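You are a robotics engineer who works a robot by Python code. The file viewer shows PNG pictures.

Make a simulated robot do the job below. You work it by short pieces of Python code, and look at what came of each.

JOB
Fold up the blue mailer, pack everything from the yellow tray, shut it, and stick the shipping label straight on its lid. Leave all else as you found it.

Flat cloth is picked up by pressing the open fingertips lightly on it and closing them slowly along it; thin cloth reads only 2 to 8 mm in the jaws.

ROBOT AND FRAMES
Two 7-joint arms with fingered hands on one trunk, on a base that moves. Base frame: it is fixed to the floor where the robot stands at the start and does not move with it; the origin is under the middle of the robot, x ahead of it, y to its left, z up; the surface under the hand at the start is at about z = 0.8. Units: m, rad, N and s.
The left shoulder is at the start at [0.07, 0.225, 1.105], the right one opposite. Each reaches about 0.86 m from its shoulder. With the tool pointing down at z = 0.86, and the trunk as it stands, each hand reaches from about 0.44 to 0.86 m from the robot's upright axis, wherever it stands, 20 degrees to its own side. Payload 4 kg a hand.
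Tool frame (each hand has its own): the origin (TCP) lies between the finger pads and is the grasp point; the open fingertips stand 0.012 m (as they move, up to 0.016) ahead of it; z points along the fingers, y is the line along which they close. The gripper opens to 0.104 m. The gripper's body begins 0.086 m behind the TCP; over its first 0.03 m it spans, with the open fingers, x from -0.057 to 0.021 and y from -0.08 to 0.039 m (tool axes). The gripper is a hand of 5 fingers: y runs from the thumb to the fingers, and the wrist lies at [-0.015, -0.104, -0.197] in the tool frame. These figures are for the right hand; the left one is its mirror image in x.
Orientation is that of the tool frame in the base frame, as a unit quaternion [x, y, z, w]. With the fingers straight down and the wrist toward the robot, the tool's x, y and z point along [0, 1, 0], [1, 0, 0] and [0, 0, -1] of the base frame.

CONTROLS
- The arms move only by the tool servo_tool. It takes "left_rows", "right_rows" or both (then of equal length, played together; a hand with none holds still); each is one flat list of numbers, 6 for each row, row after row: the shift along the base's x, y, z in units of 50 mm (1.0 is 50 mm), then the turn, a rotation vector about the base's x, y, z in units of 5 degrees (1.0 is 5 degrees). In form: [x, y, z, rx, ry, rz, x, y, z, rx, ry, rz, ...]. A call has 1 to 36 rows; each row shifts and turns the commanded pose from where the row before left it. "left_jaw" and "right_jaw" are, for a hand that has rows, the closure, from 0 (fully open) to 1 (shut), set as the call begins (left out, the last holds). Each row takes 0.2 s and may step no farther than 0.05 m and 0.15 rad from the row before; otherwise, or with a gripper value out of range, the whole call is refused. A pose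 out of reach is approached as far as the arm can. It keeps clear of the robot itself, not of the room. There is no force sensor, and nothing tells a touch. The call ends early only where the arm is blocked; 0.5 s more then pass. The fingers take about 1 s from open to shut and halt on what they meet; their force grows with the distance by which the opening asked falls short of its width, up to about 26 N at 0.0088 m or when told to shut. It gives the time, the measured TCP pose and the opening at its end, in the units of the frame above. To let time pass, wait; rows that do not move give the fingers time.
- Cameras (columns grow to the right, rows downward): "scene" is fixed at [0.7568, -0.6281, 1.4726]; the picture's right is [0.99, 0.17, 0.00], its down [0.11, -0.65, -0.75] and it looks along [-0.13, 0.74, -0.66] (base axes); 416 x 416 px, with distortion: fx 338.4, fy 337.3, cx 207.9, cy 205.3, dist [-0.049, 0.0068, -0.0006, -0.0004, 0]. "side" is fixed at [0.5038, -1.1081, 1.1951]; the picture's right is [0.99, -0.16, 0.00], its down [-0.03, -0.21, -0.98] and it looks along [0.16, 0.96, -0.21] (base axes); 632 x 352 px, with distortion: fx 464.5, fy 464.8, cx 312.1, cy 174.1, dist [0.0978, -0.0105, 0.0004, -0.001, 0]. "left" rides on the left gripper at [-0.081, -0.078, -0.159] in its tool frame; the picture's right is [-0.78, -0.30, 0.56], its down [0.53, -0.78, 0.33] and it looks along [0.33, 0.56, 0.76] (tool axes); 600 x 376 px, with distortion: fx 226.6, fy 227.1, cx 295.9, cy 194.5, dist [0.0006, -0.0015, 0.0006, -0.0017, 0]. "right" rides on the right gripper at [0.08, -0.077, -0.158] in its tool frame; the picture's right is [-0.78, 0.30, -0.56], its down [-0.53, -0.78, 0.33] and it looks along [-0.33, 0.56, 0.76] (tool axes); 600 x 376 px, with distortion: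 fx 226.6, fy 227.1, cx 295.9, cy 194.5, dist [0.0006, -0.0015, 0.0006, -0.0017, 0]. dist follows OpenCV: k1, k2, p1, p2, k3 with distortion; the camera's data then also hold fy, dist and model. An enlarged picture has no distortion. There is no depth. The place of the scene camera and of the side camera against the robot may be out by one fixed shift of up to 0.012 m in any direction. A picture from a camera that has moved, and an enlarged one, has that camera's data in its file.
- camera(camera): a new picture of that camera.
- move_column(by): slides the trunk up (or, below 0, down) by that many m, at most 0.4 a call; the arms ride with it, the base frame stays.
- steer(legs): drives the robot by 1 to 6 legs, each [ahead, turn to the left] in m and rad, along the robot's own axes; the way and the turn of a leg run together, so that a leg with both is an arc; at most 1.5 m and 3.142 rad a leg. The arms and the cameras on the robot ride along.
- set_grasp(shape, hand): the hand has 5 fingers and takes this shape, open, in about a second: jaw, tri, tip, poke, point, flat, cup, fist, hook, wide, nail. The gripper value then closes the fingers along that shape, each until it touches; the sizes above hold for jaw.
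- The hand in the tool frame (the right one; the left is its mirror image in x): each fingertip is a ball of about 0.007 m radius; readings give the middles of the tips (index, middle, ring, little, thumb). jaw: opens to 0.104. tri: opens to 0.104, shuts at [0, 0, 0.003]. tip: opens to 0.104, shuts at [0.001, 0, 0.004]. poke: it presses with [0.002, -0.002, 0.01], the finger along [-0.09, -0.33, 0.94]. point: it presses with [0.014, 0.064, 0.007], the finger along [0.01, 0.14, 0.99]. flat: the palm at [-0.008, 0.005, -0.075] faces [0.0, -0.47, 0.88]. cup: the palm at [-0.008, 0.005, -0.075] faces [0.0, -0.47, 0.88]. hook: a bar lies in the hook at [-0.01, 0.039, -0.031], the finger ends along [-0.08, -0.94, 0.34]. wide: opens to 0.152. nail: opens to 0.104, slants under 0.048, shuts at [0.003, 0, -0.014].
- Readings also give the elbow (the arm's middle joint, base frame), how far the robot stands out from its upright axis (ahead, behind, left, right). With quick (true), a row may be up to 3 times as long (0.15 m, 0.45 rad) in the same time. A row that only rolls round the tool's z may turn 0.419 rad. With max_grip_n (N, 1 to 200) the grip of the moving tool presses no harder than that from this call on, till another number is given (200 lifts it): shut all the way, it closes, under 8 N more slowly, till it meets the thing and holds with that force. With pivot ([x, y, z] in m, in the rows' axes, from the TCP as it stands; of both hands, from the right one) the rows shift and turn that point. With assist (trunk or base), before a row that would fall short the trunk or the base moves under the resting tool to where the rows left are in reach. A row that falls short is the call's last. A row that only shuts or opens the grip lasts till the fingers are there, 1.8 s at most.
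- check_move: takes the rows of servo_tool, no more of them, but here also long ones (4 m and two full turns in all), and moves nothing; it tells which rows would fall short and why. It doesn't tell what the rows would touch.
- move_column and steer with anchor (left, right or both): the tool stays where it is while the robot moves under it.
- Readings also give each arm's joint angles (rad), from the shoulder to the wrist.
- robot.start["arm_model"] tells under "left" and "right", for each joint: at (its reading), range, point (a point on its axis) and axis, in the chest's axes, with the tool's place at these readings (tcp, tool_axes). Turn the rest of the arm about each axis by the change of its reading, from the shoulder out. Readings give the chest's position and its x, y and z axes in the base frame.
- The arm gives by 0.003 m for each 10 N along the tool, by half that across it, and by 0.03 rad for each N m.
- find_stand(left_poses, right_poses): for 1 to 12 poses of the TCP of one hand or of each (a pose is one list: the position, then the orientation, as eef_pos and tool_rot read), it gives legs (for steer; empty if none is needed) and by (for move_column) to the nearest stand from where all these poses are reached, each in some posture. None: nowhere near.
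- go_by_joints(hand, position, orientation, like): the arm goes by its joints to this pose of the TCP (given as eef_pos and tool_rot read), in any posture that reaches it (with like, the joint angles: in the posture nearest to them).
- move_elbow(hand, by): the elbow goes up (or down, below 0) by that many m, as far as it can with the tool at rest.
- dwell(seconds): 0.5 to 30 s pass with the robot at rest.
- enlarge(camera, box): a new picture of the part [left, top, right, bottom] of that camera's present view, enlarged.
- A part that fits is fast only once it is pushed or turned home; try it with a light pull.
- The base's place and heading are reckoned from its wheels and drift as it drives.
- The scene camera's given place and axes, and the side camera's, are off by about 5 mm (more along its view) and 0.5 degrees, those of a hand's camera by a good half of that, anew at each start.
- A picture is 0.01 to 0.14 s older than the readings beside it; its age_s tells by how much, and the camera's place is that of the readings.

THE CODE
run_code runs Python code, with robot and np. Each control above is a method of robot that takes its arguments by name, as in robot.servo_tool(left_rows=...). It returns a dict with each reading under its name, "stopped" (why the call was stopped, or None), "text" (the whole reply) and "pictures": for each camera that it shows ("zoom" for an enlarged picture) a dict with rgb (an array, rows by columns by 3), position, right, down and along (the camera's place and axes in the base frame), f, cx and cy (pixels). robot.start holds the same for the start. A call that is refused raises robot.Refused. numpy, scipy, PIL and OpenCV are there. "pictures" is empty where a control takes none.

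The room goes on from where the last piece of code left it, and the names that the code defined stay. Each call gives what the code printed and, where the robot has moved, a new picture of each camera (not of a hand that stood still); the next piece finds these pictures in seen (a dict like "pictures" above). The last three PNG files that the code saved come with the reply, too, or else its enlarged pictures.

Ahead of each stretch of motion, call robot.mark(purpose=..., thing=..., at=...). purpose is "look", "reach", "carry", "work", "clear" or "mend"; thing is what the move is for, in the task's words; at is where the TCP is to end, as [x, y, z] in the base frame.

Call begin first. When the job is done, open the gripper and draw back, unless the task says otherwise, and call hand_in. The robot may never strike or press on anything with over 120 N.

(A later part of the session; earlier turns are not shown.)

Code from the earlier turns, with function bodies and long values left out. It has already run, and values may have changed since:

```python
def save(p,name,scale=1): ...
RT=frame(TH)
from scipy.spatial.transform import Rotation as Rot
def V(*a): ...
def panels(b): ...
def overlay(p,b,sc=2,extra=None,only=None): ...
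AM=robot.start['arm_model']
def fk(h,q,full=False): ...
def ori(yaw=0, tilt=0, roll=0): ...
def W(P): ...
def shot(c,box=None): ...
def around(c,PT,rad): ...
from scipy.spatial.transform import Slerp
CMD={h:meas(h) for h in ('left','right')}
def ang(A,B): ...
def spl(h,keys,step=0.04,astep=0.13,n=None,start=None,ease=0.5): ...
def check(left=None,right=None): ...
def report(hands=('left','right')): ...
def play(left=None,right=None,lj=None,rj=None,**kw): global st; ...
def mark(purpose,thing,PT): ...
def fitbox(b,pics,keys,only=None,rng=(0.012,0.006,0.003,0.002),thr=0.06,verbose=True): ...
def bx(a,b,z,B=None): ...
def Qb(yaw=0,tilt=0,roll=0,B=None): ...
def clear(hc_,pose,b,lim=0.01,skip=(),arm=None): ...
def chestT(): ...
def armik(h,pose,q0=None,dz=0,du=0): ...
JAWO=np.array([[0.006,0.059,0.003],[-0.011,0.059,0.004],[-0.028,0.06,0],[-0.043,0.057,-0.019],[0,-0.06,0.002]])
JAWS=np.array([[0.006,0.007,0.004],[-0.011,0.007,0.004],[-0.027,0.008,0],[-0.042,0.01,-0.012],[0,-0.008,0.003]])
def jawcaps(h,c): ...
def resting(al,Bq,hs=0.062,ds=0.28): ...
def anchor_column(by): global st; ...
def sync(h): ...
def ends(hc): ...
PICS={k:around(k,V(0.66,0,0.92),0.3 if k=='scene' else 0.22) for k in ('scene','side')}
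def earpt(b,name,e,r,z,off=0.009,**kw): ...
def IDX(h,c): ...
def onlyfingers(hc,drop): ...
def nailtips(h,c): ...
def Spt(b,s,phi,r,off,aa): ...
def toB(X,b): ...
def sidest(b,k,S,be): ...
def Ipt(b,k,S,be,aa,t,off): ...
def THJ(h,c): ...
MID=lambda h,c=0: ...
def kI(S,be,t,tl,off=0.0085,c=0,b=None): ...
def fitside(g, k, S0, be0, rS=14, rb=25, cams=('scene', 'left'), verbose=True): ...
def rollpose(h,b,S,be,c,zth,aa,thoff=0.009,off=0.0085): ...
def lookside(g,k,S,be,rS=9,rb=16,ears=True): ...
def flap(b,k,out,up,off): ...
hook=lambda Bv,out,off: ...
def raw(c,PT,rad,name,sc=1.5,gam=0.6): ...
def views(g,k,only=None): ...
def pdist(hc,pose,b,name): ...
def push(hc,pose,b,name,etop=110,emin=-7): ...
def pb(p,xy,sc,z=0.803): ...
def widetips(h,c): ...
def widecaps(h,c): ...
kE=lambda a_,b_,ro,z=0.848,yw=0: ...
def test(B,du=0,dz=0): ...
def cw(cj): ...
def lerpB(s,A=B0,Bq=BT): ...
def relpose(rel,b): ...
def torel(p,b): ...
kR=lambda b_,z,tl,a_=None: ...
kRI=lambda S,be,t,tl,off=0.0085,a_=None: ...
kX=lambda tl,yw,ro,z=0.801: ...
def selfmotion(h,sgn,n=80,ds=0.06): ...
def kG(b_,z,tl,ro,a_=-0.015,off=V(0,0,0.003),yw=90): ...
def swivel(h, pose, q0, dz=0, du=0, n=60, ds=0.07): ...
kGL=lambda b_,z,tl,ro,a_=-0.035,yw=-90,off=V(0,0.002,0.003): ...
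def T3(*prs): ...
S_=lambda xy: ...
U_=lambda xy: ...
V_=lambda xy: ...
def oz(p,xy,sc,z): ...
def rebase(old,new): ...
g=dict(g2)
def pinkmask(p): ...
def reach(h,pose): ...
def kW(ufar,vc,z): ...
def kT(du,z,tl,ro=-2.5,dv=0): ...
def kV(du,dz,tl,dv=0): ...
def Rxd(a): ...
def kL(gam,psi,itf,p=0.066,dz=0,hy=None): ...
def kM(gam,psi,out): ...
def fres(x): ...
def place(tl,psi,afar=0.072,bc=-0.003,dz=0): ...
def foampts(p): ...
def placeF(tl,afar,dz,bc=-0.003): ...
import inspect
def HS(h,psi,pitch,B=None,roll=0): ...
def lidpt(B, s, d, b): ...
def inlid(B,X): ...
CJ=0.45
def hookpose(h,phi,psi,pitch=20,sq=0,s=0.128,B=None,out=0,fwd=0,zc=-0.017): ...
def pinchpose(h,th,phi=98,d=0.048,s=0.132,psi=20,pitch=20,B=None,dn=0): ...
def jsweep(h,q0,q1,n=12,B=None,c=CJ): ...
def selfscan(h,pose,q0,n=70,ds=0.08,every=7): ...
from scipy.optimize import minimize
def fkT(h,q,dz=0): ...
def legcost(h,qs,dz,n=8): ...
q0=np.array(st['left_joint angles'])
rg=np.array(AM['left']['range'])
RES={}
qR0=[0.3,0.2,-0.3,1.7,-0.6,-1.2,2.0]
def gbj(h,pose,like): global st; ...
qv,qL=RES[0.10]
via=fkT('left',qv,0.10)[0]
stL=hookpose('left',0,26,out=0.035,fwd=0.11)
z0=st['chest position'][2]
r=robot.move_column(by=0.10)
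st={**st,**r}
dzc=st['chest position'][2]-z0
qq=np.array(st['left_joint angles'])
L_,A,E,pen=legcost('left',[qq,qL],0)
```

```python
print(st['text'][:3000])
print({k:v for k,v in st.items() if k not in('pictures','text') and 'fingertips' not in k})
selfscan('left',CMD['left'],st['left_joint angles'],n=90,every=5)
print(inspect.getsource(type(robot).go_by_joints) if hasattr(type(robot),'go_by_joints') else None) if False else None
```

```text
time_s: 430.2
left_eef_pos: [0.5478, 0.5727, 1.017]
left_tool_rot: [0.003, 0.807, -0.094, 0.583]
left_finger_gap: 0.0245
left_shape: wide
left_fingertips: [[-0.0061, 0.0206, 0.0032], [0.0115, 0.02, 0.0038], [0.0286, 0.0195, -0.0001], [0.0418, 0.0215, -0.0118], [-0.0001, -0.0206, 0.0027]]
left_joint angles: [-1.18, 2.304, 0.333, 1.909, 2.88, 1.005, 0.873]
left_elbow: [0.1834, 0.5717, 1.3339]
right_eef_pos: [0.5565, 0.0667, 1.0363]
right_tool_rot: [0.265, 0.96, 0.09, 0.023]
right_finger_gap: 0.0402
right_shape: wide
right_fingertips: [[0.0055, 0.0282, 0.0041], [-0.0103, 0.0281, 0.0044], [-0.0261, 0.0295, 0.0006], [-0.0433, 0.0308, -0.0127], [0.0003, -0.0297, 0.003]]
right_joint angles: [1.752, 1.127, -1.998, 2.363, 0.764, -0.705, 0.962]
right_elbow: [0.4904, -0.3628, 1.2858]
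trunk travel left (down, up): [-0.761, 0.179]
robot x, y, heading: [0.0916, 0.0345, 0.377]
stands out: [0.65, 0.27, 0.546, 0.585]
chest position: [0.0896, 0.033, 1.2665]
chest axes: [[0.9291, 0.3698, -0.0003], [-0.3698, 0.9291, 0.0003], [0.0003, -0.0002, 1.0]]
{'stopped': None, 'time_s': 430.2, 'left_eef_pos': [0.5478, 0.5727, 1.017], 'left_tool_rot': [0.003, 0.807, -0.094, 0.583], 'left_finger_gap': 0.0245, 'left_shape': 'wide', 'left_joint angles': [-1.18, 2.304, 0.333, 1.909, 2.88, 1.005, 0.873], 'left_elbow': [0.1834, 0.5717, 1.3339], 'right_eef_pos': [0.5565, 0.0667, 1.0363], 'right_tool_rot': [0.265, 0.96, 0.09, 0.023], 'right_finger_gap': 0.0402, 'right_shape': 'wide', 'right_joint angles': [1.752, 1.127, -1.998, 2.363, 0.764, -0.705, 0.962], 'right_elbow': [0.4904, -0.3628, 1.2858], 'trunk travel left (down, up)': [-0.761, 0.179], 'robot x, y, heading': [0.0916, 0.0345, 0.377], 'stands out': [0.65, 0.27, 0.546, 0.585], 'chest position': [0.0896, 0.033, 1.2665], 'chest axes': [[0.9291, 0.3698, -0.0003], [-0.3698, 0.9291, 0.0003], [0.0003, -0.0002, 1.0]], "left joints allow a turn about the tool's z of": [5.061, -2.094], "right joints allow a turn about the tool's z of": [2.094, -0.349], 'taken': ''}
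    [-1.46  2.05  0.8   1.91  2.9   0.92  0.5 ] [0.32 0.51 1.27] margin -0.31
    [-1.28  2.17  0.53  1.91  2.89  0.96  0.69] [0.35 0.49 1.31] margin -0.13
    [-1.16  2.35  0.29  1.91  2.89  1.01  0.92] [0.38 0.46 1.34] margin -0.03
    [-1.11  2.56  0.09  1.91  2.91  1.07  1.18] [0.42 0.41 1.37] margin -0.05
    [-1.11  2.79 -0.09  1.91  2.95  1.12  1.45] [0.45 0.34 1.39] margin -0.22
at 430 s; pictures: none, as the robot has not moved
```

```python
print(AM['left']['range'])
def track(h,q,path,k,lam=0.02,dt=0.05,wr=0.3,hint=True,vmax=1.5,rest=None,kr=0):
    rg=np.array(AM[h]['range'])+[-0.03,0.03]; q=np.array(q,float); out=[]
    for qp in path:
        P,Q=fk(h,qp)[:2]; qs=q.copy()
        for it in range(3):
            p,R,pts,axs=fk(h,q,True); e=np.r_[P-p,wr*Rot.from_matrix(Q@R.T).as_rotvec()]
            J=np.vstack([np.cross(axs,p-pts).T,wr*axs.T]); Ji=J.T@np.linalg.inv(J@J.T+lam**2*np.eye(6))
            gq=k*dt/3*(qp-q)+(kr*dt/3*(rest-q) if rest is not None else 0)
            dq=Ji@e+(np.eye(7)-Ji@J)@gq; q=np.clip(q+dq,rg[:,0],rg[:,1])
        d=q-qs; q=qs+d*min(1,vmax*dt/max(1e-9,abs(d).max())); out.append(q.copy())
    return np.array(out)
def lin(a,b,T,dt=0.05,hold=0.5):
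    t=np.linspace(0,1,int(T/dt)); t=3*t*t-2*t**3; return [np.array(a)*(1-s)+np.array(b)*s for s in np.r_[t,np.ones(int(hold/dt))]]
qa=np.array([1.489,1.072,-2.054,2.201,2.772,1.112,-1.227]); qb=np.array([-0.55,1.65,0.03,2.01,1.84,0.29,0.48])
for k in (0,0.3,1,3,10):
    for lam in (0.005,0.03):
        print(k,lam,np.round(track('left',qa,lin(qa,qv,4),k,lam)[-1],2),np.round(track('left',qb,lin(qb,qL,3),k,lam)[-1],2))
```

```text
[[-1.15192, 2.96706], [-0.40143, 2.56563], [-2.56563, 2.56563], [0.03491, 2.51327], [-2.86234, 2.86234], [-2.00713, 2.00713], [-3.00197, 3.00197]]
0 0.005 [ 1.37  1.57 -1.83  2.02  1.91  0.2   0.37] [ 0.77  1.19 -1.18  1.94  2.89  0.85 -0.06]
0 0.03 [ 1.37  1.57 -1.83  2.02  1.91  0.2   0.37] [ 0.76  1.18 -1.16  1.94  2.89  0.85 -0.06]
0.3 0.005 [ 0.43  1.57 -0.89  2.02  1.91  0.2   0.37] [ 0.71  1.18 -1.1   1.94  2.89  0.85 -0.09]
0.3 0.03 [ 0.43  1.57 -0.89  2.02  1.91  0.2   0.37] [ 0.7   1.17 -1.09  1.94  2.89  0.85 -0.09]
1 0.005 [-0.27  1.57 -0.19  2.02  1.91  0.2   0.37] [ 0.61  1.15 -0.98  1.94  2.89  0.84 -0.16]
1 0.03 [-0.27  1.57 -0.19  2.02  1.91  0.2   0.37] [ 0.6   1.15 -0.97  1.94  2.89  0.84 -0.15]
3 0.005 [-0.45  1.58 -0.01  2.02  1.9   0.2   0.38] [ 0.51  1.12 -0.85  1.94  2.89  0.84 -0.23]
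3 0.03 [-0.48  1.57  0.02  2.02  1.91  0.19  0.36] [ 0.13  0.27  0.15  1.93  0.17 -0.87  1.61]
10 0.005 [-0.49  1.57  0.04  2.02  1.91  0.19  0.36] [ 0.13  0.27  0.15  1.93  0.17 -0.87  1.61]
10 0.03 [-0.49  1.57  0.04  2.02  1.91  0.19  0.36] [ 0.13  0.27  0.15  1.93  0.17 -0.87  1.61]
at 430 s; pictures: none, as the robot has not moved
```

```python
q0=np.array(st['left_joint angles']); q0c=np.clip(q0,rg[:,0],rg[:,1])
qL,e,arm=armik('left',stL,qL)
def f(x):
    L_,A,E,pen=legcost('left',[q0c,x,qL],0,5); return L_+0.08*A+0.15*E+200*pen
bnd=[(-1.05,-0.6),(1.0,1.35),(-1,1),(1.5,2.35),(2.2,2.7),(-0.6,-0.3),(-2,2.5)]
s=minimize(f,[-0.9,1.33,0.45,2.2,2.4,-0.3,0.3],method='L-BFGS-B',bounds=bnd,options=dict(maxiter=40)); V1=s.x; print(np.round(V1,2),np.round(legcost('left',[q0c,V1,qL],0),3))
for a,b in ((q0c,V1),(V1,qL)):
    for t in np.linspace(0,1,6):
        p,arm=fkT('left',a*(1-t)+b*t); print('   ',np.round(p[0],3),np.round(p[1][:,2],2),np.round(arm,2).tolist())
for k in (0,0.3,1,3,10):
    for lam in (0.005,0.03):
        a=track('left',q0,lin(q0c,V1,3),k,lam)[-1]; print(k,lam,np.round(a,2),np.round(track('left',a,lin(a,qL,3),k,lam)[-1],2))
```

```text
[-0.6   1.35  0.3   1.88  2.2  -0.3   0.75] [0.318 1.264 0.702 0.   ]
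    [0.722 0.335 1.036] [ 0.83 -0.49 -0.28] [[0.37, 0.47, 1.34], [0.51, 0.34, 1.09]]
    [0.713 0.359 1.054] [ 0.77 -0.58 -0.27] [[0.32, 0.51, 1.34], [0.5, 0.39, 1.11]]
    [0.694 0.375 1.067] [ 0.7  -0.67 -0.26] [[0.27, 0.53, 1.32], [0.49, 0.43, 1.13]]
    [0.667 0.383 1.07 ] [ 0.61 -0.75 -0.25] [[0.21, 0.55, 1.29], [0.47, 0.46, 1.14]]
    [0.636 0.382 1.065] [ 0.52 -0.82 -0.24] [[0.17, 0.55, 1.25], [0.45, 0.48, 1.13]]
    [0.604 0.371 1.052] [ 0.4  -0.88 -0.23] [[0.14, 0.55, 1.2], [0.43, 0.5, 1.12]]
    [0.604 0.371 1.052] [ 0.4  -0.88 -0.23] [[0.14, 0.55, 1.2], [0.43, 0.5, 1.12]]
    [0.601 0.376 1.034] [ 0.44 -0.86 -0.27] [[0.12, 0.52, 1.14], [0.42, 0.49, 1.1]]
    [0.614 0.374 1.013] [ 0.51 -0.81 -0.3 ] [[0.12, 0.49, 1.07], [0.43, 0.47, 1.08]]
    [0.642 0.365 0.998] [ 0.6  -0.73 -0.33] [[0.14, 0.44, 1.02], [0.44, 0.44, 1.07]]
    [0.679 0.353 0.998] [ 0.71 -0.62 -0.33] [[0.17, 0.38, 0.97], [0.47, 0.4, 1.07]]
    [0.716 0.338 1.018] [ 0.82 -0.48 -0.31] [[0.22, 0.31, 0.95], [0.5, 0.34, 1.08]]
0 0.005 [-0.58  1.34  0.29  1.88  2.17 -0.31  0.77] [ 0.79  1.18 -1.23  1.91  2.89  0.84 -0.01]
0 0.03 [-0.59  1.34  0.29  1.88  2.17 -0.31  0.77] [ 0.77  1.17 -1.21  1.91  2.89  0.84 -0.02]
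0.3 0.005 [-0.61  1.36  0.3   1.88  2.23 -0.29  0.72] [ 0.69  1.16 -1.11  1.91  2.89  0.83 -0.07]
0.3 0.03 [-0.61  1.36  0.3   1.88  2.23 -0.29  0.72] [ 0.68  1.16 -1.09  1.91  2.89  0.83 -0.07]
1 0.005 [-0.62  1.36  0.3   1.88  2.24 -0.29  0.72] [ 0.58  1.13 -0.96  1.91  2.89  0.82 -0.14]
1 0.03 [-0.62  1.36  0.3   1.88  2.24 -0.29  0.72] [ 0.57  1.13 -0.95  1.91  2.89  0.82 -0.14]
3 0.005 [-0.6   1.35  0.3   1.88  2.21 -0.3   0.74] [ 0.12  0.25  0.16  1.91  0.17 -0.83  1.58]
3 0.03 [-0.6   1.35  0.3   1.88  2.21 -0.3   0.74] [ 0.12  0.25  0.16  1.91  0.17 -0.83  1.58]
10 0.005 [-0.6   1.35  0.3   1.88  2.2  -0.3   0.75] [ 0.12  0.25  0.16  1.91  0.17 -0.83  1.58]
10 0.03 [-0.6   1.35  0.3   1.88  2.2  -0.3   0.75] [ 0.12  0.25  0.16  1.91  0.17 -0.83  1.58]
at 430 s; pictures: none, as the robot has not moved
```

```python
V1=np.array([-0.62,1.32,0.3,1.88,2.15,-0.36,0.8]); pV1=fkT('left',V1)[0]; print(np.round(pV1[0],3))
mark('mend','left arm posture for the dust flaps',pV1[0])
gbj('left',pV1,V1); qq=np.array(st['left_joint angles']); print(np.round(qq,2),np.round(RT.T@np.array(st['left_elbow']),2))
selfscan('left',CMD['left'],qq,n=50,every=4)
```

```text
[0.589 0.366 1.033]
gbj None time_s: 433.3
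left_eef_pos: [0.4179, 0.5532, 1.034]
left_tool_rot: [0.139, 0.774, -0.366, 0.497]
left_finger_gap: 0.0245
left_shape: wide
left_fingertips: [[-0.0061, 0.0206, 0.0032], [0.0115, 0.02, 0.
[-0.61  1.3   0.3   1.88  2.09 -0.38  0.85] [0.13 0.54 1.19]
    [-1.48  1.51  0.98  1.89  2.95 -0.22  0.12] [0.16 0.56 1.26] margin -0.33
    [-1.27  1.5   0.78  1.89  2.86 -0.22  0.21] [0.15 0.56 1.25] margin -0.12
    [-1.07  1.48  0.6   1.89  2.73 -0.23  0.32] [0.15 0.56 1.24] margin 0.08
    [-0.89  1.45  0.46  1.89  2.56 -0.25  0.47] [0.15 0.55 1.23] margin 0.26
    [-0.75  1.4   0.36  1.89  2.36 -0.29  0.64] [0.14 0.55 1.22] margin 0.40
    [-0.63  1.32  0.3   1.89  2.14 -0.35  0.81] [0.13 0.55 1.19] margin 0.52
    [-0.52  1.21  0.29  1.89  1.93 -0.46  0.95] [0.12 0.54 1.16] margin 0.63
    [-0.41  1.06  0.31  1.89  1.75 -0.62  1.03] [0.12 0.52 1.12] margin 0.63
    [-0.3   0.89  0.37  1.89  1.6  -0.81  1.06] [0.12 0.49 1.07] margin 0.63
    [-0.19  0.72  0.44  1.89  1.47 -1.01  1.05] [0.13 0.45 1.03] margin 0.63
    [-0.09  0.55  0.52  1.89  1.35 -1.21  1.02] [0.15 0.41 0.99] margin 0.63
    [ 0.03  0.39  0.62  1.89  1.23 -1.4   0.96] [0.19 0.36 0.97] margin 0.60
    [ 0.15  0.24  0.73  1.89  1.11 -1.58  0.88] [0.22 0.32 0.96] margin 0.42
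    [ 0.28  0.12  0.85  1.89  0.97 -1.75  0.79] [0.27 0.28 0.96] margin 0.26
    [ 0.42  0.01  0.97  1.89  0.82 -1.89  0.67] [0.31 0.25 0.97] margin 0.12
    [ 0.56 -0.07  1.11  1.89  0.66 -2.01  0.53] [0.35 0.22 0.99] margin 0.00
    [ 0.7  -0.13  1.24  1.89  0.48 -2.09  0.38] [0.38 0.21 1.02] margin -0.09
    [ 0.83 -0.17  1.37  1.89  0.29 -2.15  0.22] [0.41 0.19 1.05] margin -0.14
at 433 s; pictures: scene, left, side
```

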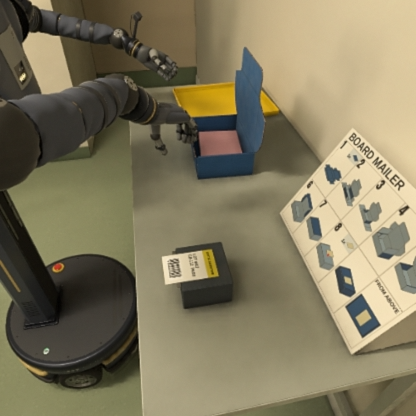

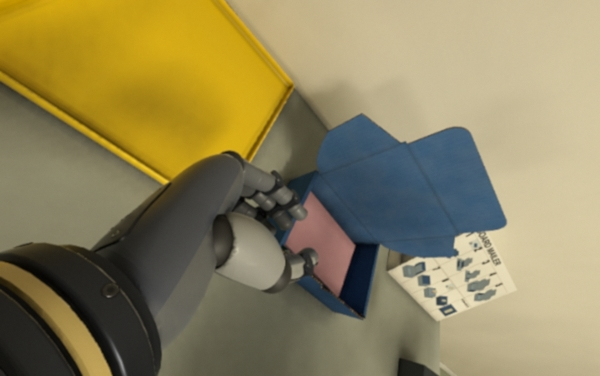

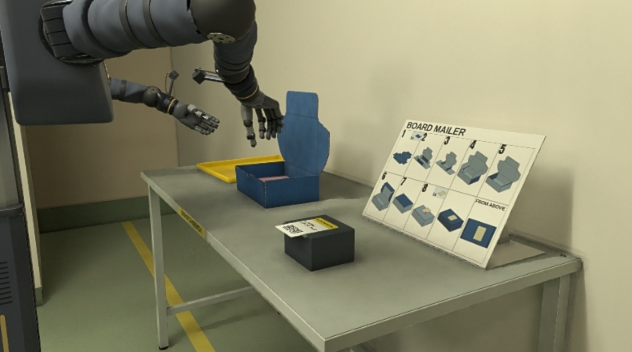

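```python
r=robot.move_elbow(hand='left',by=-0.19); st={**st,**r}; print(r['stopped'],st['left_joint angles'],np.round(RT.T@np.array(st['left_elbow']),2))
def trackP(h,q,poses,lam=0.02,wr=0.3,sub=4,start=None,dz=0):
    rg=np.array(AM[h]['range']); q=np.array(q,float); c,Rc=chestT(); c=c+V(0,0,dz); out=[]; prev=start or CMD[h]
    for ps in poses:
        S=Slerp([0,1],Rot.from_matrix(np.array([prev[1],ps[1]])))
        for t in np.arange(1,sub+1)/sub:
            P=Rc.T@(prev[0]*(1-t)+ps[0]*t-c); Q=Rc.T@S(t).as_matrix()
            for it in range(2):
                p,R,pts,axs=fk(h,q,True); e=np.r_[P-p,wr*Rot.from_matrix(Q@R.T).as_rotvec()]
                J=np.vstack([np.cross(axs,p-pts).T,wr*axs.T]); q=np.clip(q+J.T@np.linalg.solve(J@J.T+lam**2*np.eye(6),e),rg[:,0],rg[:,1])
        prev=ps; out.append((q.copy(),c+Rc@pts[3],c+Rc@pts[5],np.linalg.norm(e)))
    return out
def simkeys(h,q,keys):
    s=CMD[h]
    for nm_,p in keys:
        o=trackP(h,q,spl(h,[p],start=s),start=s); q=o[-1][0]; s=p; print('  ',h,nm_,np.round(q,2),np.round(o[-1][1],2),'err %.4f'%o[-1][3],'min|q6| %.2f'%min(abs(a[0][5]) for a in o))
def K(h): return [('stage',hookpose(h,0,26,out=0.035,fwd=0.10)),('hook',hookpose(h,0,26)),('pinch0',pinchpose(h,0,psi=15)),('pinch50',pinchpose(h,50,psi=15))]
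simkeys('left',st['left_joint angles'],K('left'))
simkeys('right',st['right_joint angles'],K('right'))
selfscan('right',CMD['right'],st['right_joint angles'],n=60,every=6)
qR,e,arm=armik('right',CMD['right'],[0.3,0.6,-0.6,2.3,0.3,-0.9,1.6]); print(np.round(qR,2),arm[0]); simkeys('right',qR,K('right'))
```

```text
None [-0.106, 0.585, 0.508, 1.887, 1.377, -1.173, 1.033] [0.15 0.42 1.  ]
   left stage [ 0.17  0.15  0.23  1.88  0.19 -0.84  1.44] [0.24 0.28 0.95] err 0.0003 min|q6| 0.84
   left hook [ 0.44  0.06  0.15  1.53  0.02 -0.74  1.47] [0.32 0.25 0.98] err 0.0002 min|q6| 0.74
   left pinch0 [ 0.29 -0.22  0.17  1.76 -0.46 -0.77  1.6 ] [0.28 0.16 0.96] err 0.0005 min|q6| 0.77
   left pinch50 [-0.02 -0.24  0.17  1.87 -0.43 -0.56  1.64] [0.18 0.15 0.94] err 0.0001 min|q6| 0.56
   right stage [ 0.85  0.39 -1.33  1.83 -0.32 -1.62  2.99] [ 0.41 -0.33  1.06] err 0.0001 min|q6| 0.71
   right hook [ 0.97  0.21 -1.29  1.39 -0.25 -1.37  2.99] [ 0.44 -0.27  1.08] err 0.0002 min|q6| 1.37
   right pinch0 [ 0.94  0.   -1.33  1.33 -0.35 -1.71  3.  ] [ 0.44 -0.2   1.08] err 0.0009 min|q6| 1.55
   right pinch50 [ 0.63  0.   -1.3   1.41 -0.64 -1.73  3.  ] [ 0.37 -0.2   1.  ] err 0.0103 min|q6| 1.73
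    [ 0.38 -0.56  0.37  2.36  0.04 -2.07 -0.99] [ 0.29 -0.05  1.01] margin -0.16
    [ 0.3  -0.32  0.21  2.36  0.27 -2.03 -0.69] [ 0.28 -0.12  0.97] margin -0.02
    [ 0.27 -0.05  0.07  2.36  0.48 -1.93 -0.4 ] [ 0.27 -0.21  0.95] margin 0.08
    [ 0.27  0.23 -0.07  2.36  0.65 -1.76 -0.14] [ 0.27 -0.3   0.96] margin 0.15
    [ 0.31  0.53 -0.23  2.36  0.78 -1.56  0.1 ] [ 0.28 -0.39  1.  ] margin 0.15
    [ 0.43  0.8  -0.45  2.36  0.85 -1.34  0.3 ] [ 0.29 -0.45  1.06] margin 0.15
    [ 0.64  0.99 -0.73  2.36  0.88 -1.15  0.48] [ 0.3  -0.49  1.12] margin 0.15
    [ 0.91  1.1  -1.05  2.36  0.88 -1.    0.61] [ 0.31 -0.51  1.17] margin 0.15
    [ 1.21  1.15 -1.39  2.36  0.86 -0.89  0.72] [ 0.32 -0.52  1.22] margin 0.15
    [ 1.52  1.15 -1.73  2.36  0.83 -0.8   0.84] [ 0.32 -0.52  1.25] margin 0.15
    [ 1.81  1.11 -2.06  2.36  0.77 -0.7   0.98] [ 0.33 -0.51  1.3 ] margin 0.15
    [ 2.07  1.02 -2.36  2.36  0.66 -0.59  1.18] [ 0.34 -0.5   1.34] margin 0.15
    [ 2.25  0.89 -2.58  2.36  0.48 -0.49  1.47] [ 0.35 -0.47  1.39] margin -0.02
    [ 2.35  0.75 -2.73  2.36  0.23 -0.44  1.8 ] [ 0.36 -0.44  1.43] margin -0.17
    [ 2.41  0.62 -2.84  2.36 -0.04 -0.42  2.16] [ 0.37 -0.41  1.46] margin -0.28
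[ 0.85  1.08 -0.97  2.36  0.88 -1.03  0.58] [ 0.30580266 -0.50764563  1.1622638 ]
   right stage [ 0.25 -0.03 -0.59  1.83 -0.79 -1.21  2.34] [ 0.27 -0.2   0.95] err 0.0001 min|q6| 0.95
   right hook [ 0.53 -0.14 -0.54  1.39 -0.77 -1.08  2.44] [ 0.35 -0.17  0.99] err 0.0002 min|q6| 1.08
   right pinch0 [ 0.49 -0.3  -0.64  1.33 -1.06 -1.33  2.57] [ 0.33 -0.11  1.  ] err 0.0004 min|q6| 1.20
   right pinch50 [ 0.24 -0.23 -0.78  1.41 -1.18 -1.35  2.74] [ 0.26 -0.14  0.96] err 0.0001 min|q6| 1.34
at 435 s; pictures: scene, side
```

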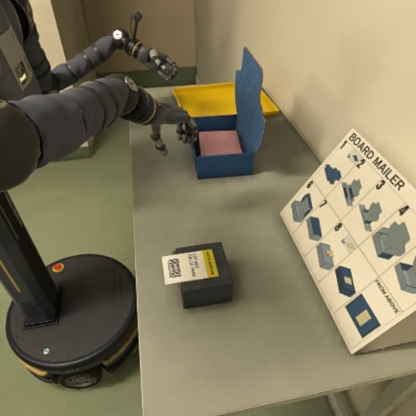

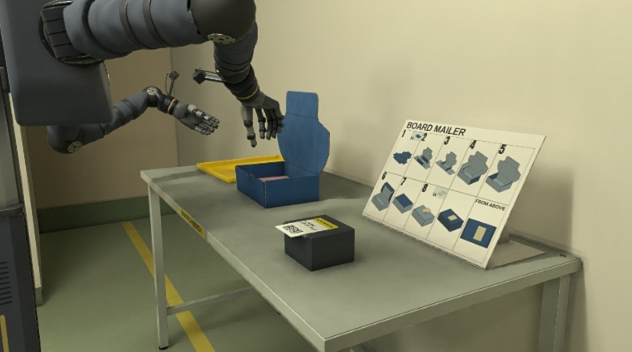

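```python
mark('reach','dust flaps of the lid',hookpose('right',0,28)[0])
r=robot.move_elbow(hand='right',by=-0.13); st={**st,**r}; print(r['stopped'],st['right_joint angles'],np.round(RT.T@np.array(st['right_elbow']),2))
sync('left'); sync('right')
AP={}
for h in ('left','right'):
    AP[h]=[hookpose(h,0,28,out=0.034,fwd=0.075),hookpose(h,0,28,out=0.028,fwd=0.012),hookpose(h,0,28,out=0.018,fwd=0.001),hookpose(h,0,28,out=0.002)]
nA=max(len(spl(h,AP[h],step=0.03,astep=0.14)) for h in AP); PA={h:spl(h,AP[h],step=0.03,astep=0.14,n=nA) for h in AP}; print(nA,{h:len(PA[h]) for h in PA})
for i in range(nA):
    print(i,[ (np.round(PA[h][i][0],3).tolist(),clear(jawcaps(h,CJ),PA[h][i],g,0.012)) for h in AP])
full={h:PA[h]+spl(h,[hookpose(h,30,24,sq=0.01),pinchpose(h,0,psi=15),pinchpose(h,25,psi=15),pinchpose(h,50,psi=15)],start=PA[h][-1],n=12) for h in AP}
check(full['left'],full['right'])
```

```text
None [0.796, 1.077, -0.925, 2.361, 0.871, -1.031, 0.565] [ 0.3  -0.51  1.16]
cmd offset left [ 0.2 -0.  -0.3]
cmd offset right [ 1.1  0.7 -0.2]
21 {'left': 21, 'right': 21}
0 [([0.598, 0.364, 1.032], []), ([0.543, -0.13, 1.035], [])]
1 [([0.608, 0.362, 1.031], []), ([0.544, -0.124, 1.034], [])]
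2 [([0.619, 0.36, 1.029], []), ([0.547, -0.117, 1.033], [])]
3 [([0.631, 0.357, 1.028], []), ([0.552, -0.11, 1.031], [])]
4 [([0.643, 0.355, 1.026], []), ([0.559, -0.103, 1.03], [])]
5 [([0.655, 0.352, 1.025], []), ([0.567, -0.097, 1.029], [])]
6 [([0.668, 0.35, 1.023], []), ([0.577, -0.09, 1.028], [])]
7 [([0.681, 0.347, 1.022], []), ([0.588, -0.084, 1.026], [])]
8 [([0.694, 0.345, 1.021], []), ([0.601, -0.078, 1.025], [])]
9 [([0.708, 0.343, 1.02], []), ([0.615, -0.073, 1.024], [])]
10 [([0.722, 0.34, 1.019], []), ([0.63, -0.068, 1.023], [])]
11 [([0.735, 0.338, 1.018], []), ([0.647, -0.064, 1.022], [])]
12 [([0.749, 0.336, 1.018], []), ([0.664, -0.06, 1.021], [])]
13 [([0.762, 0.334, 1.017], []), ([0.681, -0.056, 1.02], [])]
14 [([0.776, 0.333, 1.017], []), ([0.699, -0.054, 1.019], [])]
15 [([0.789, 0.331, 1.017], []), ([0.716, -0.051, 1.018], [])]
16 [([0.801, 0.33, 1.017], []), ([0.733, -0.049, 1.018], [])]
17 [([0.812, 0.327, 1.016], ['dL/mid2 12']), ([0.757, -0.048, 1.017], [])]
18 [([0.821, 0.32, 1.016], ['dL/th2 7', 'dL/ring_f2 8']), ([0.783, -0.047, 1.017], [])]
19 [([0.823, 0.311, 1.016], ['L/th2 12', 'dL/ring_f2 2', 'dL/th2 6']), ([0.804, -0.041, 1.016], ['dR/th2 8', 'dR/ring_f2 9'])]
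20 [([0.823, 0.3, 1.016], ['L/th2 6', 'dL/ring_f2 -3', 'dL/lit2 3']), ([0.808, -0.021, 1.016], ['L/th2 6', 'dR/ring_f2 -3', 'dR/lit2 3'])]
check(33 rows): every row is in reach
at 437 s; pictures: scene, side
```

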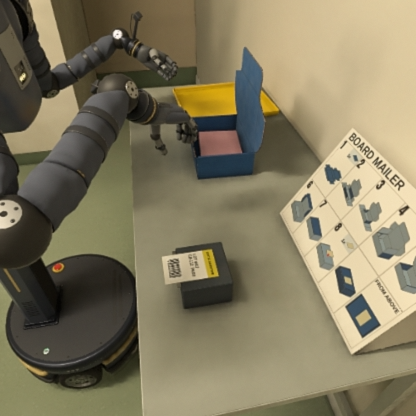

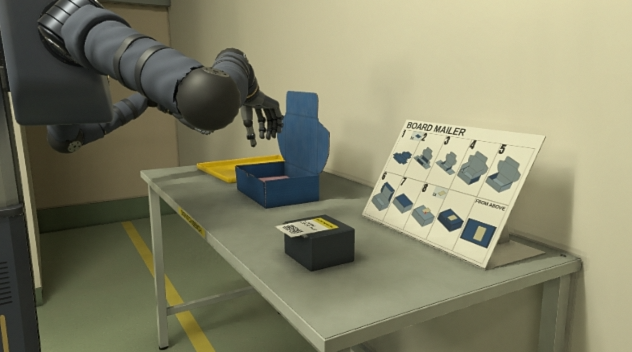

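```python
def tipsflap(h,pose,c,B):
    k='d'+h[0].upper(); (o,e1,e2,n),_=panels(B)[k]; T=(JAWO+(JAWS-JAWO)*c)*(V(-1,1,1) if h=='left' else 1); Y=pose[0]+T@pose[1].T-o
    return np.round(np.c_[Y@e1,Y@e2,Y@n]*1000).astype(int).tolist()
for pitch in (20,12):
  for zc in (-0.017,-0.022):
    print('pitch',pitch,'zc',zc)
    for phi,psi in ((0,28),(20,25),(40,21),(60,17)):
        p=hookpose('right',phi,psi,pitch=pitch,zc=zc); B=dict(g,dR=phi); print('  ',phi,tipsflap('right',p,CJ,B),clear(jawcaps('right',CJ),p,B,0.004))
for pitch in (20,28):
  for th in (0,25,50):
    p=pinchpose('right',th,phi=96,d=0.05,psi=15,pitch=pitch); B=dict(g,L=th+0.8,dL=96,dR=96); print(pitch,th,tipsflap('right',p,0.97,B),clear(jawcaps('right',.97),p,B,0.008))
```

```text
pitch 20 zc -0.017
   0 [[130, 66, -21], [114, 66, -16], [99, 68, -8], [90, 75, 11], [136, 3, 14]] ['dR/ring_f2 -4', 'dR/idx1 2']
   20 [[130, 60, -18], [114, 62, -13], [99, 67, -6], [90, 79, 10], [135, 10, 34]] ['dR/ring_f2 -4', 'dR/idx1 2']
   40 [[130, 56, -13], [114, 59, -9], [99, 66, -4], [90, 82, 7], [133, 22, 51]] ['dR/ring_f2 -4', 'dR/mid2 1']
   60 [[130, 53, -8], [114, 57, -5], [99, 65, -2], [90, 84, 4], [131, 38, 63]] ['dR/ring_f2 -6', 'dR/mid2 -4']
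pitch 20 zc -0.022
   0 [[129, 64, -25], [113, 63, -20], [98, 66, -12], [88, 73, 6], [134, 0, 10]] ['L/th2 1', 'dR/lit2 -2', 'dR/ring_f2 -1']
   20 [[129, 57, -21], [113, 58, -16], [98, 63, -9], [88, 75, 6], [133, 6, 31]] ['dR/lit2 -2', 'dR/ring_f2 -1']
   40 [[129, 51, -15], [112, 54, -11], [98, 62, -6], [88, 78, 5], [132, 18, 49]] ['dR/lit2 -2', 'dR/ring_f2 -2']
   60 [[129, 48, -9], [112, 52, -6], [98, 61, -3], [88, 80, 3], [130, 33, 62]] ['dR/ring_f2 -5', 'dR/mid2 -3']
pitch 12 zc -0.017
   0 [[133, 66, -20], [117, 66, -18], [101, 68, -12], [89, 75, 5], [134, 3, 15]] ['dR/lit2 -3', 'dR/ring_f2 -1']
   20 [[133, 60, -17], [116, 61, -15], [101, 66, -10], [89, 77, 4], [133, 10, 35]] ['dR/lit2 -3', 'dR/ring_f2 -1']
   40 [[133, 56, -13], [116, 58, -11], [101, 63, -7], [89, 79, 3], [132, 22, 51]] ['dR/lit2 -3', 'dR/ring_f2 -1']
   60 [[133, 53, -7], [116, 55, -6], [101, 62, -4], [89, 79, 1], [131, 38, 64]] ['dR/ring_f2 -4', 'dR/mid2 -3']
pitch 12 zc -0.022
   0 [[132, 64, -25], [116, 63, -22], [100, 66, -16], [88, 73, 1], [133, 0, 11]] ['L/th2 2', 'dR/lit2 -8', 'dR/idx1 1']
   20 [[132, 57, -21], [116, 57, -18], [100, 62, -13], [88, 74, 1], [132, 7, 32]] ['dR/lit2 -8', 'dR/idx1 1']
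   40 [[132, 52, -15], [115, 53, -13], [100, 59, -10], [88, 74, 1], [131, 18, 49]] ['dR/lit2 -8', 'dR/idx1 1']
   60 [[132, 48, -8], [115, 51, -7], [100, 57, -5], [88, 75, 0], [130, 34, 63]] ['dR/lit2 -8', 'dR/ring_f2 -3']
20 0 [[136, 42, -6], [120, 47, -7], [106, 56, -10], [96, 71, -16], [132, 51, 10]] ['dR/th1 -4', 'dR/idx2 -2']
20 25 [[132, 41, -6], [120, 53, -8], [111, 66, -11], [109, 84, -18], [132, 51, 10]] ['dR/th1 -3', 'dR/idx2 -2']
20 50 [[128, 42, -6], [123, 57, -8], [120, 73, -12], [126, 91, -19], [132, 51, 10]] ['eFR/lit2 5', 'dR/idx2 -2', 'dR/th1 -1', 'SR/lit2 2', 'bR/lit2 2', 'IR/lit2 3']
28 0 [[134, 41, -6], [119, 49, -7], [107, 59, -10], [99, 76, -17], [132, 51, 10]] ['dR/th1 -3', 'dR/idx2 -2']
28 25 [[131, 41, -6], [121, 54, -8], [114, 69, -11], [114, 87, -18], [132, 51, 10]] ['dR/idx2 -2', 'dR/th1 -2']
28 50 [[127, 42, -6], [124, 59, -8], [124, 75, -12], [132, 91, -19], [132, 51, 10]] ['dR/idx2 -2', 'dR/th1 -1', 'SR/lit2 5', 'bR/lit2 5', 'IR/lit2 6']
at 437 s; pictures: none, as the robot has not moved
```

```python
ZC=-0.018
def hp(h,phi,psi,**k): return hookpose(h,phi,psi,zc=ZC,**k)
PA={}
n1=max(len(spl(h,[hp(h,0,28,out=0.034,fwd=0.07)],step=0.03,astep=0.14,ease=0)) for h in AP)+1
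for h in AP:
    a=spl(h,[hp(h,0,28,out=0.034,fwd=0.07)],n=n1,ease=0.2)
    PA[h]=a+[hp(h,0,28,out=o,fwd=f) for o,f in ((0.033,0.05),(0.031,0.031),(0.028,0.016),(0.023,0.006),(0.016,0.001),(0.009,0),(0.004,0),(0.001,0))]
print(len(PA['left']),len(PA['right']))
mark('reach','dust flaps of the lid',PA['right'][-1][0])
if check(PA['left'],PA['right']):
    play(PA['left'],PA['right'],lj=cw(CJ),rj=cw(CJ),max_grip_n=26); report()
    pl=shot('left'); pr=shot('right'); O=['L','T','dL','dR']
    save(overlay(pl,g,2,only=O),'a.png'); save(overlay(pr,g,2,only=O),'b.png'); save(overlay(around('scene',V(0.76,0.144,0.97),0.25),g,2.2,only=O+['F','SR']),'c.png')
```

```text
25 25
check(25 rows): every row is in reach
t 442.4 stopped None chest z 1.2601
  left T [0.824  0.2991 1.0166] err mm [0.6 0.3 0.9] rot deg [ 0.   0.1 -0.2] gap 0.0565 q [0.438, 0.22, 0.002, 1.532, 0.084, -0.752, 1.639] elb [0.32 0.3  0.98]
    tips tool [[-0.0058, 0.035, 0.0044], [0.0114, 0.0365, 0.0045], [0.0274, 0.037, 0.0], [0.0419, 0.0391, -0.0122], [0.0001, -0.0365, 0.0037]]
  right T [ 0.8091 -0.0192  1.0155] err mm [ 0.6  0.4 -0.2] rot deg [-0.1  0.  -0.6] gap 0.0561 q [0.613, -0.007, -0.707, 1.417, -0.618, -1.168, 2.543] elb [ 0.37 -0.21  1.  ]
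    tips tool [[0.0049, 0.0349, 0.0047], [-0.0113, 0.0353, 0.0043], [-0.0281, 0.036, 0.0], [-0.0417, 0.0396, -0.011], [0.0004, -0.0364, 0.0025]]
at 442 s; pictures: scene, right, left, side, a.png, b.png, c.png
```

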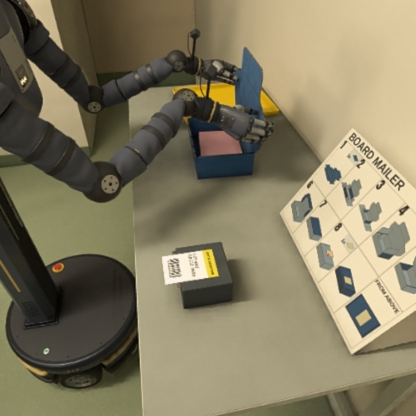

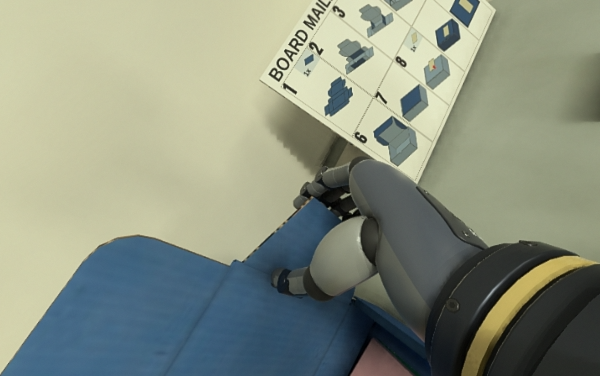

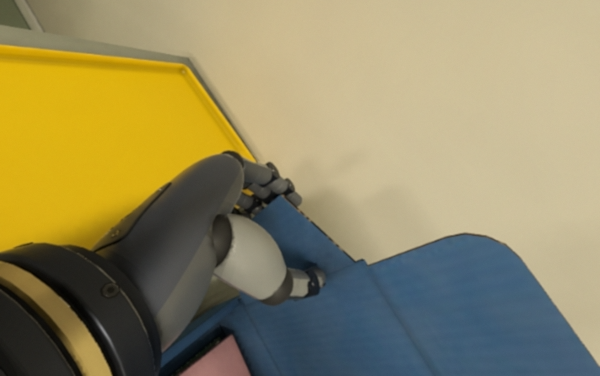

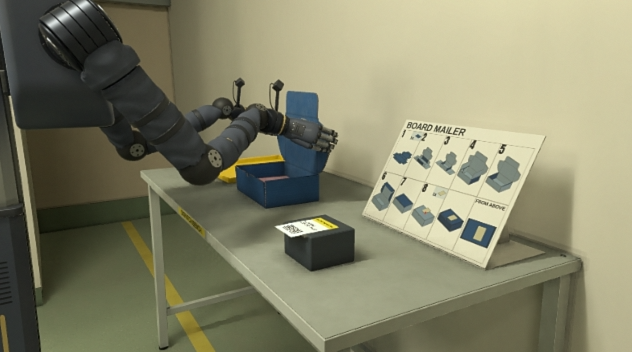

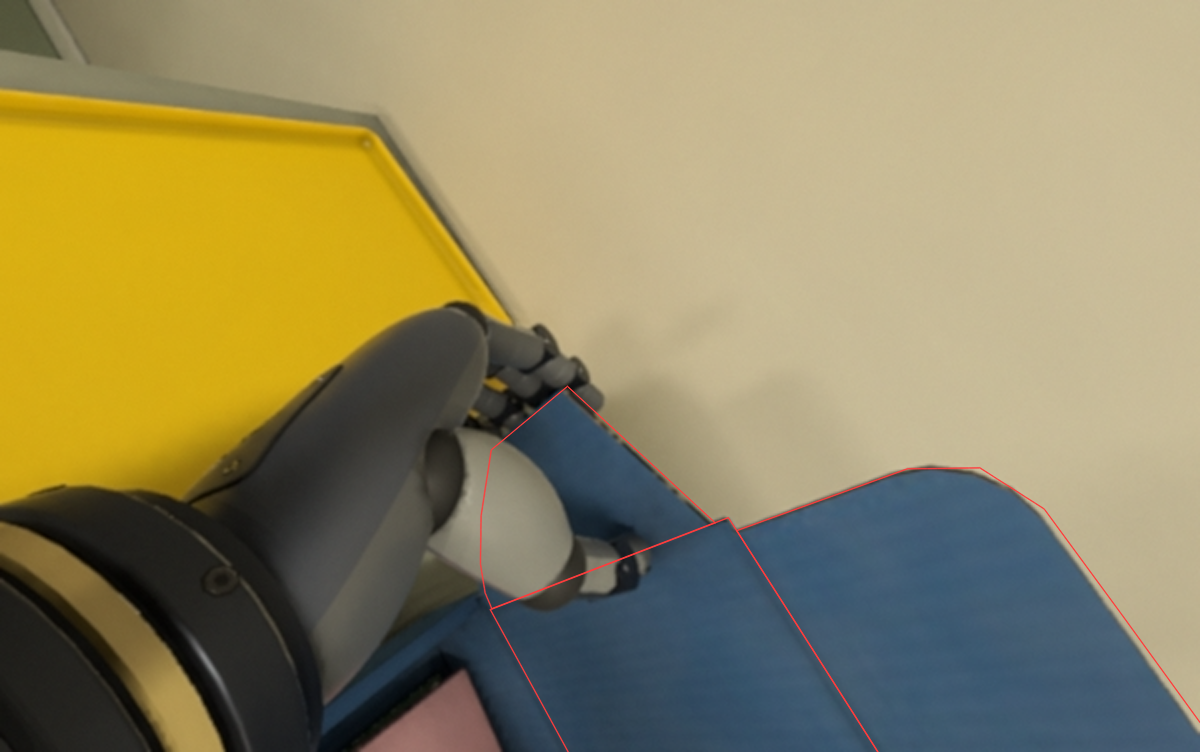

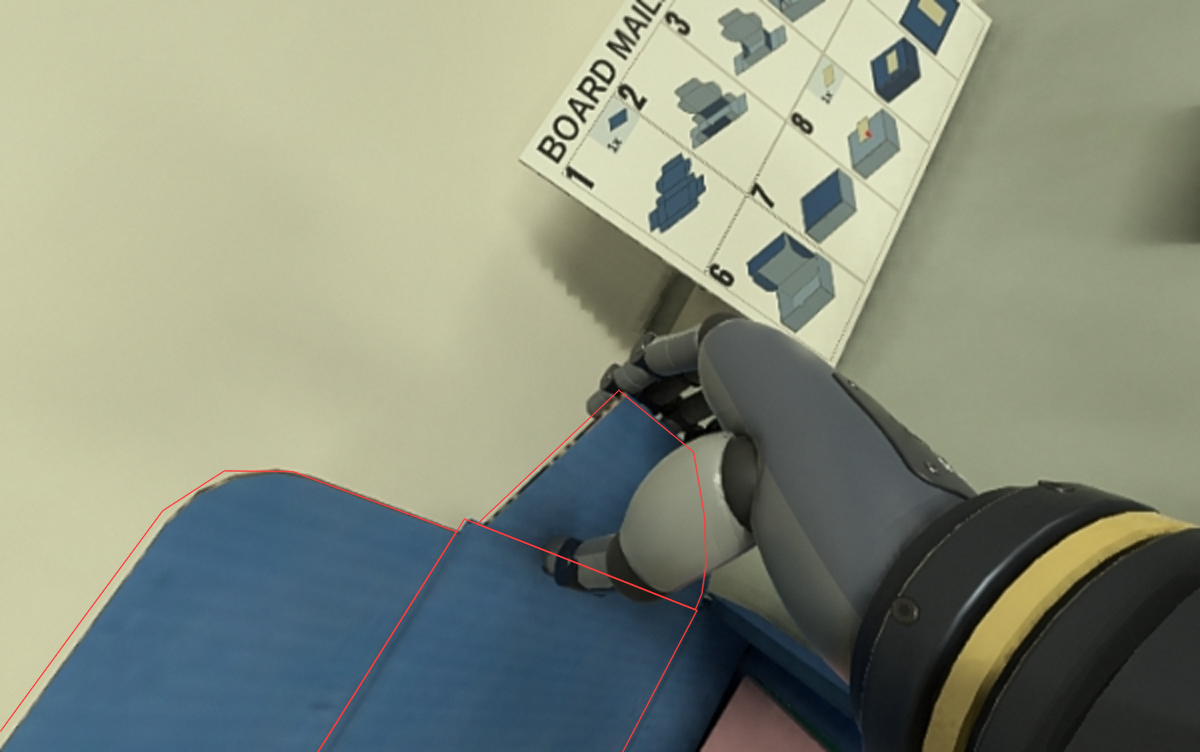

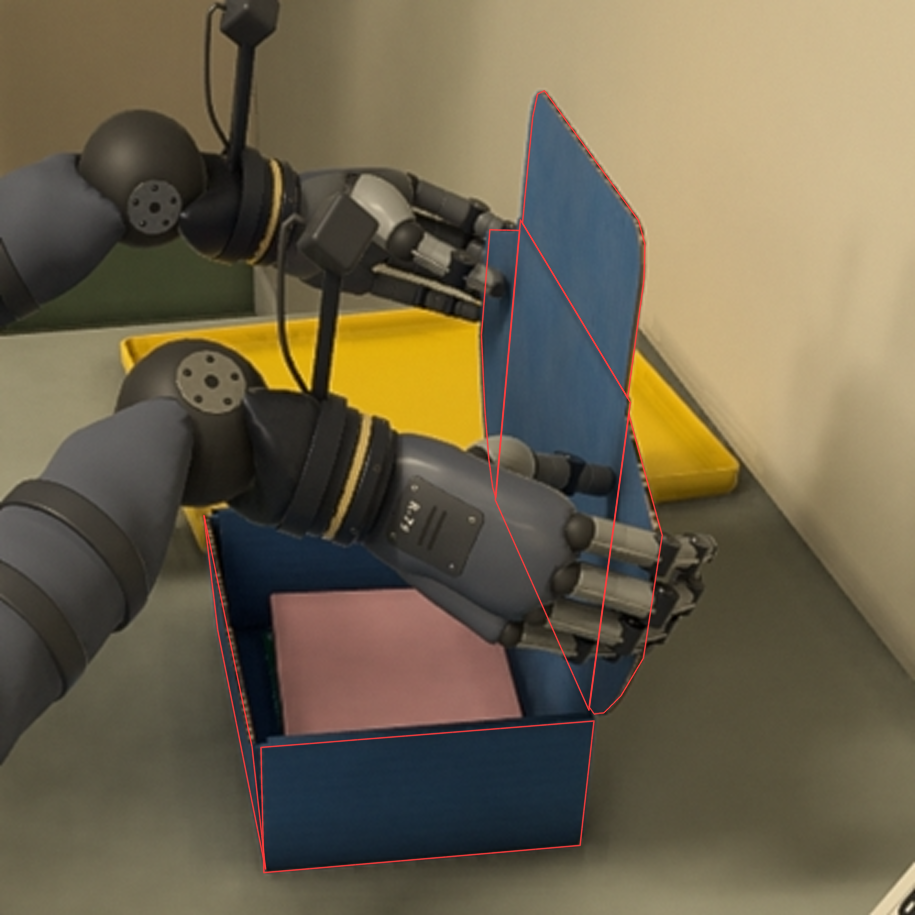

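```python
arc=[(3,0.003),(7,0.006),(12,0.008),(18,0.009),(24,0.009),(30,0.009),(36,0.008),(41,0.007),(45,0.006)]
PF={h:[hp(h,f,28-f*0.2,sq=s_) for f,s_ in arc] for h in AP}
mark('work','dust flaps of the lid',PF['right'][-1][0])
play(PF['left'],PF['right']); report()
def lookL(B,keys,only,rng=(0.012,0.006,0.003,0.002),c=None,cams=('left','right','scene','side'),show=('left','right','scene')):
    global PICS
    c=V(0.73,0.144,0.95) if c is None else c
    PICS={k:(around(k,c,0.24) if k=='scene' else around(k,c,0.2) if k=='side' else shot(k)) for k in cams}
    B=fitbox(B,list(PICS.values()),keys,only=only,rng=rng)
    for n,k in zip('abc',show): save(overlay(PICS[k],B,2.2 if k=='scene' else 2,only=only),n+'.png')
    return B
OL=['L','T','dL','dR','F','SR','bR']
g1=lookL(dict(g,dL=45,dR=45),['u','v','yaw','L','dL','dR','pitch'],OL)
```

```text
t 444.7 stopped None chest z 1.2597
  left T [0.7769 0.2748 1.0137] err mm [ 1.2  2.  -1.2] rot deg [0.2 0.1 0.2] gap 0.0564 q [0.309, 0.202, -0.126, 1.752, -0.302, -0.906, 1.981] elb [0.28 0.29 0.96]
    tips tool [[-0.0059, 0.0361, 0.0035], [0.0114, 0.0365, 0.0045], [0.0274, 0.037, 0.0], [0.0417, 0.0354, -0.0116], [-0.0004, -0.0364, 0.0036]]
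  right T [0.7638 0.01   1.0137] err mm [ 0.5 -0.6 -1.2] rot deg [-0.2  0.2 -1.2] gap 0.0573 q [0.689, -0.035, -0.963, 1.41, -0.658, -1.517, 2.726] elb [ 0.38 -0.19  1.01]
    tips tool [[0.006, 0.0365, 0.0038], [-0.0113, 0.0353, 0.0043], [-0.0272, 0.037, -0.0002], [-0.0425, 0.0346, -0.0126], [0.0004, -0.0364, 0.0025]]
{'u': 0.735, 'v': 0.1505, 'yaw': -3.6, 'L': 2.8, 'dL': 58.6, 'dR': 46.7, 'pitch': -0.6} n 355 med |r| mm 0.56
at 445 s; pictures: scene, right, left, side, a.png, b.png, c.png
```

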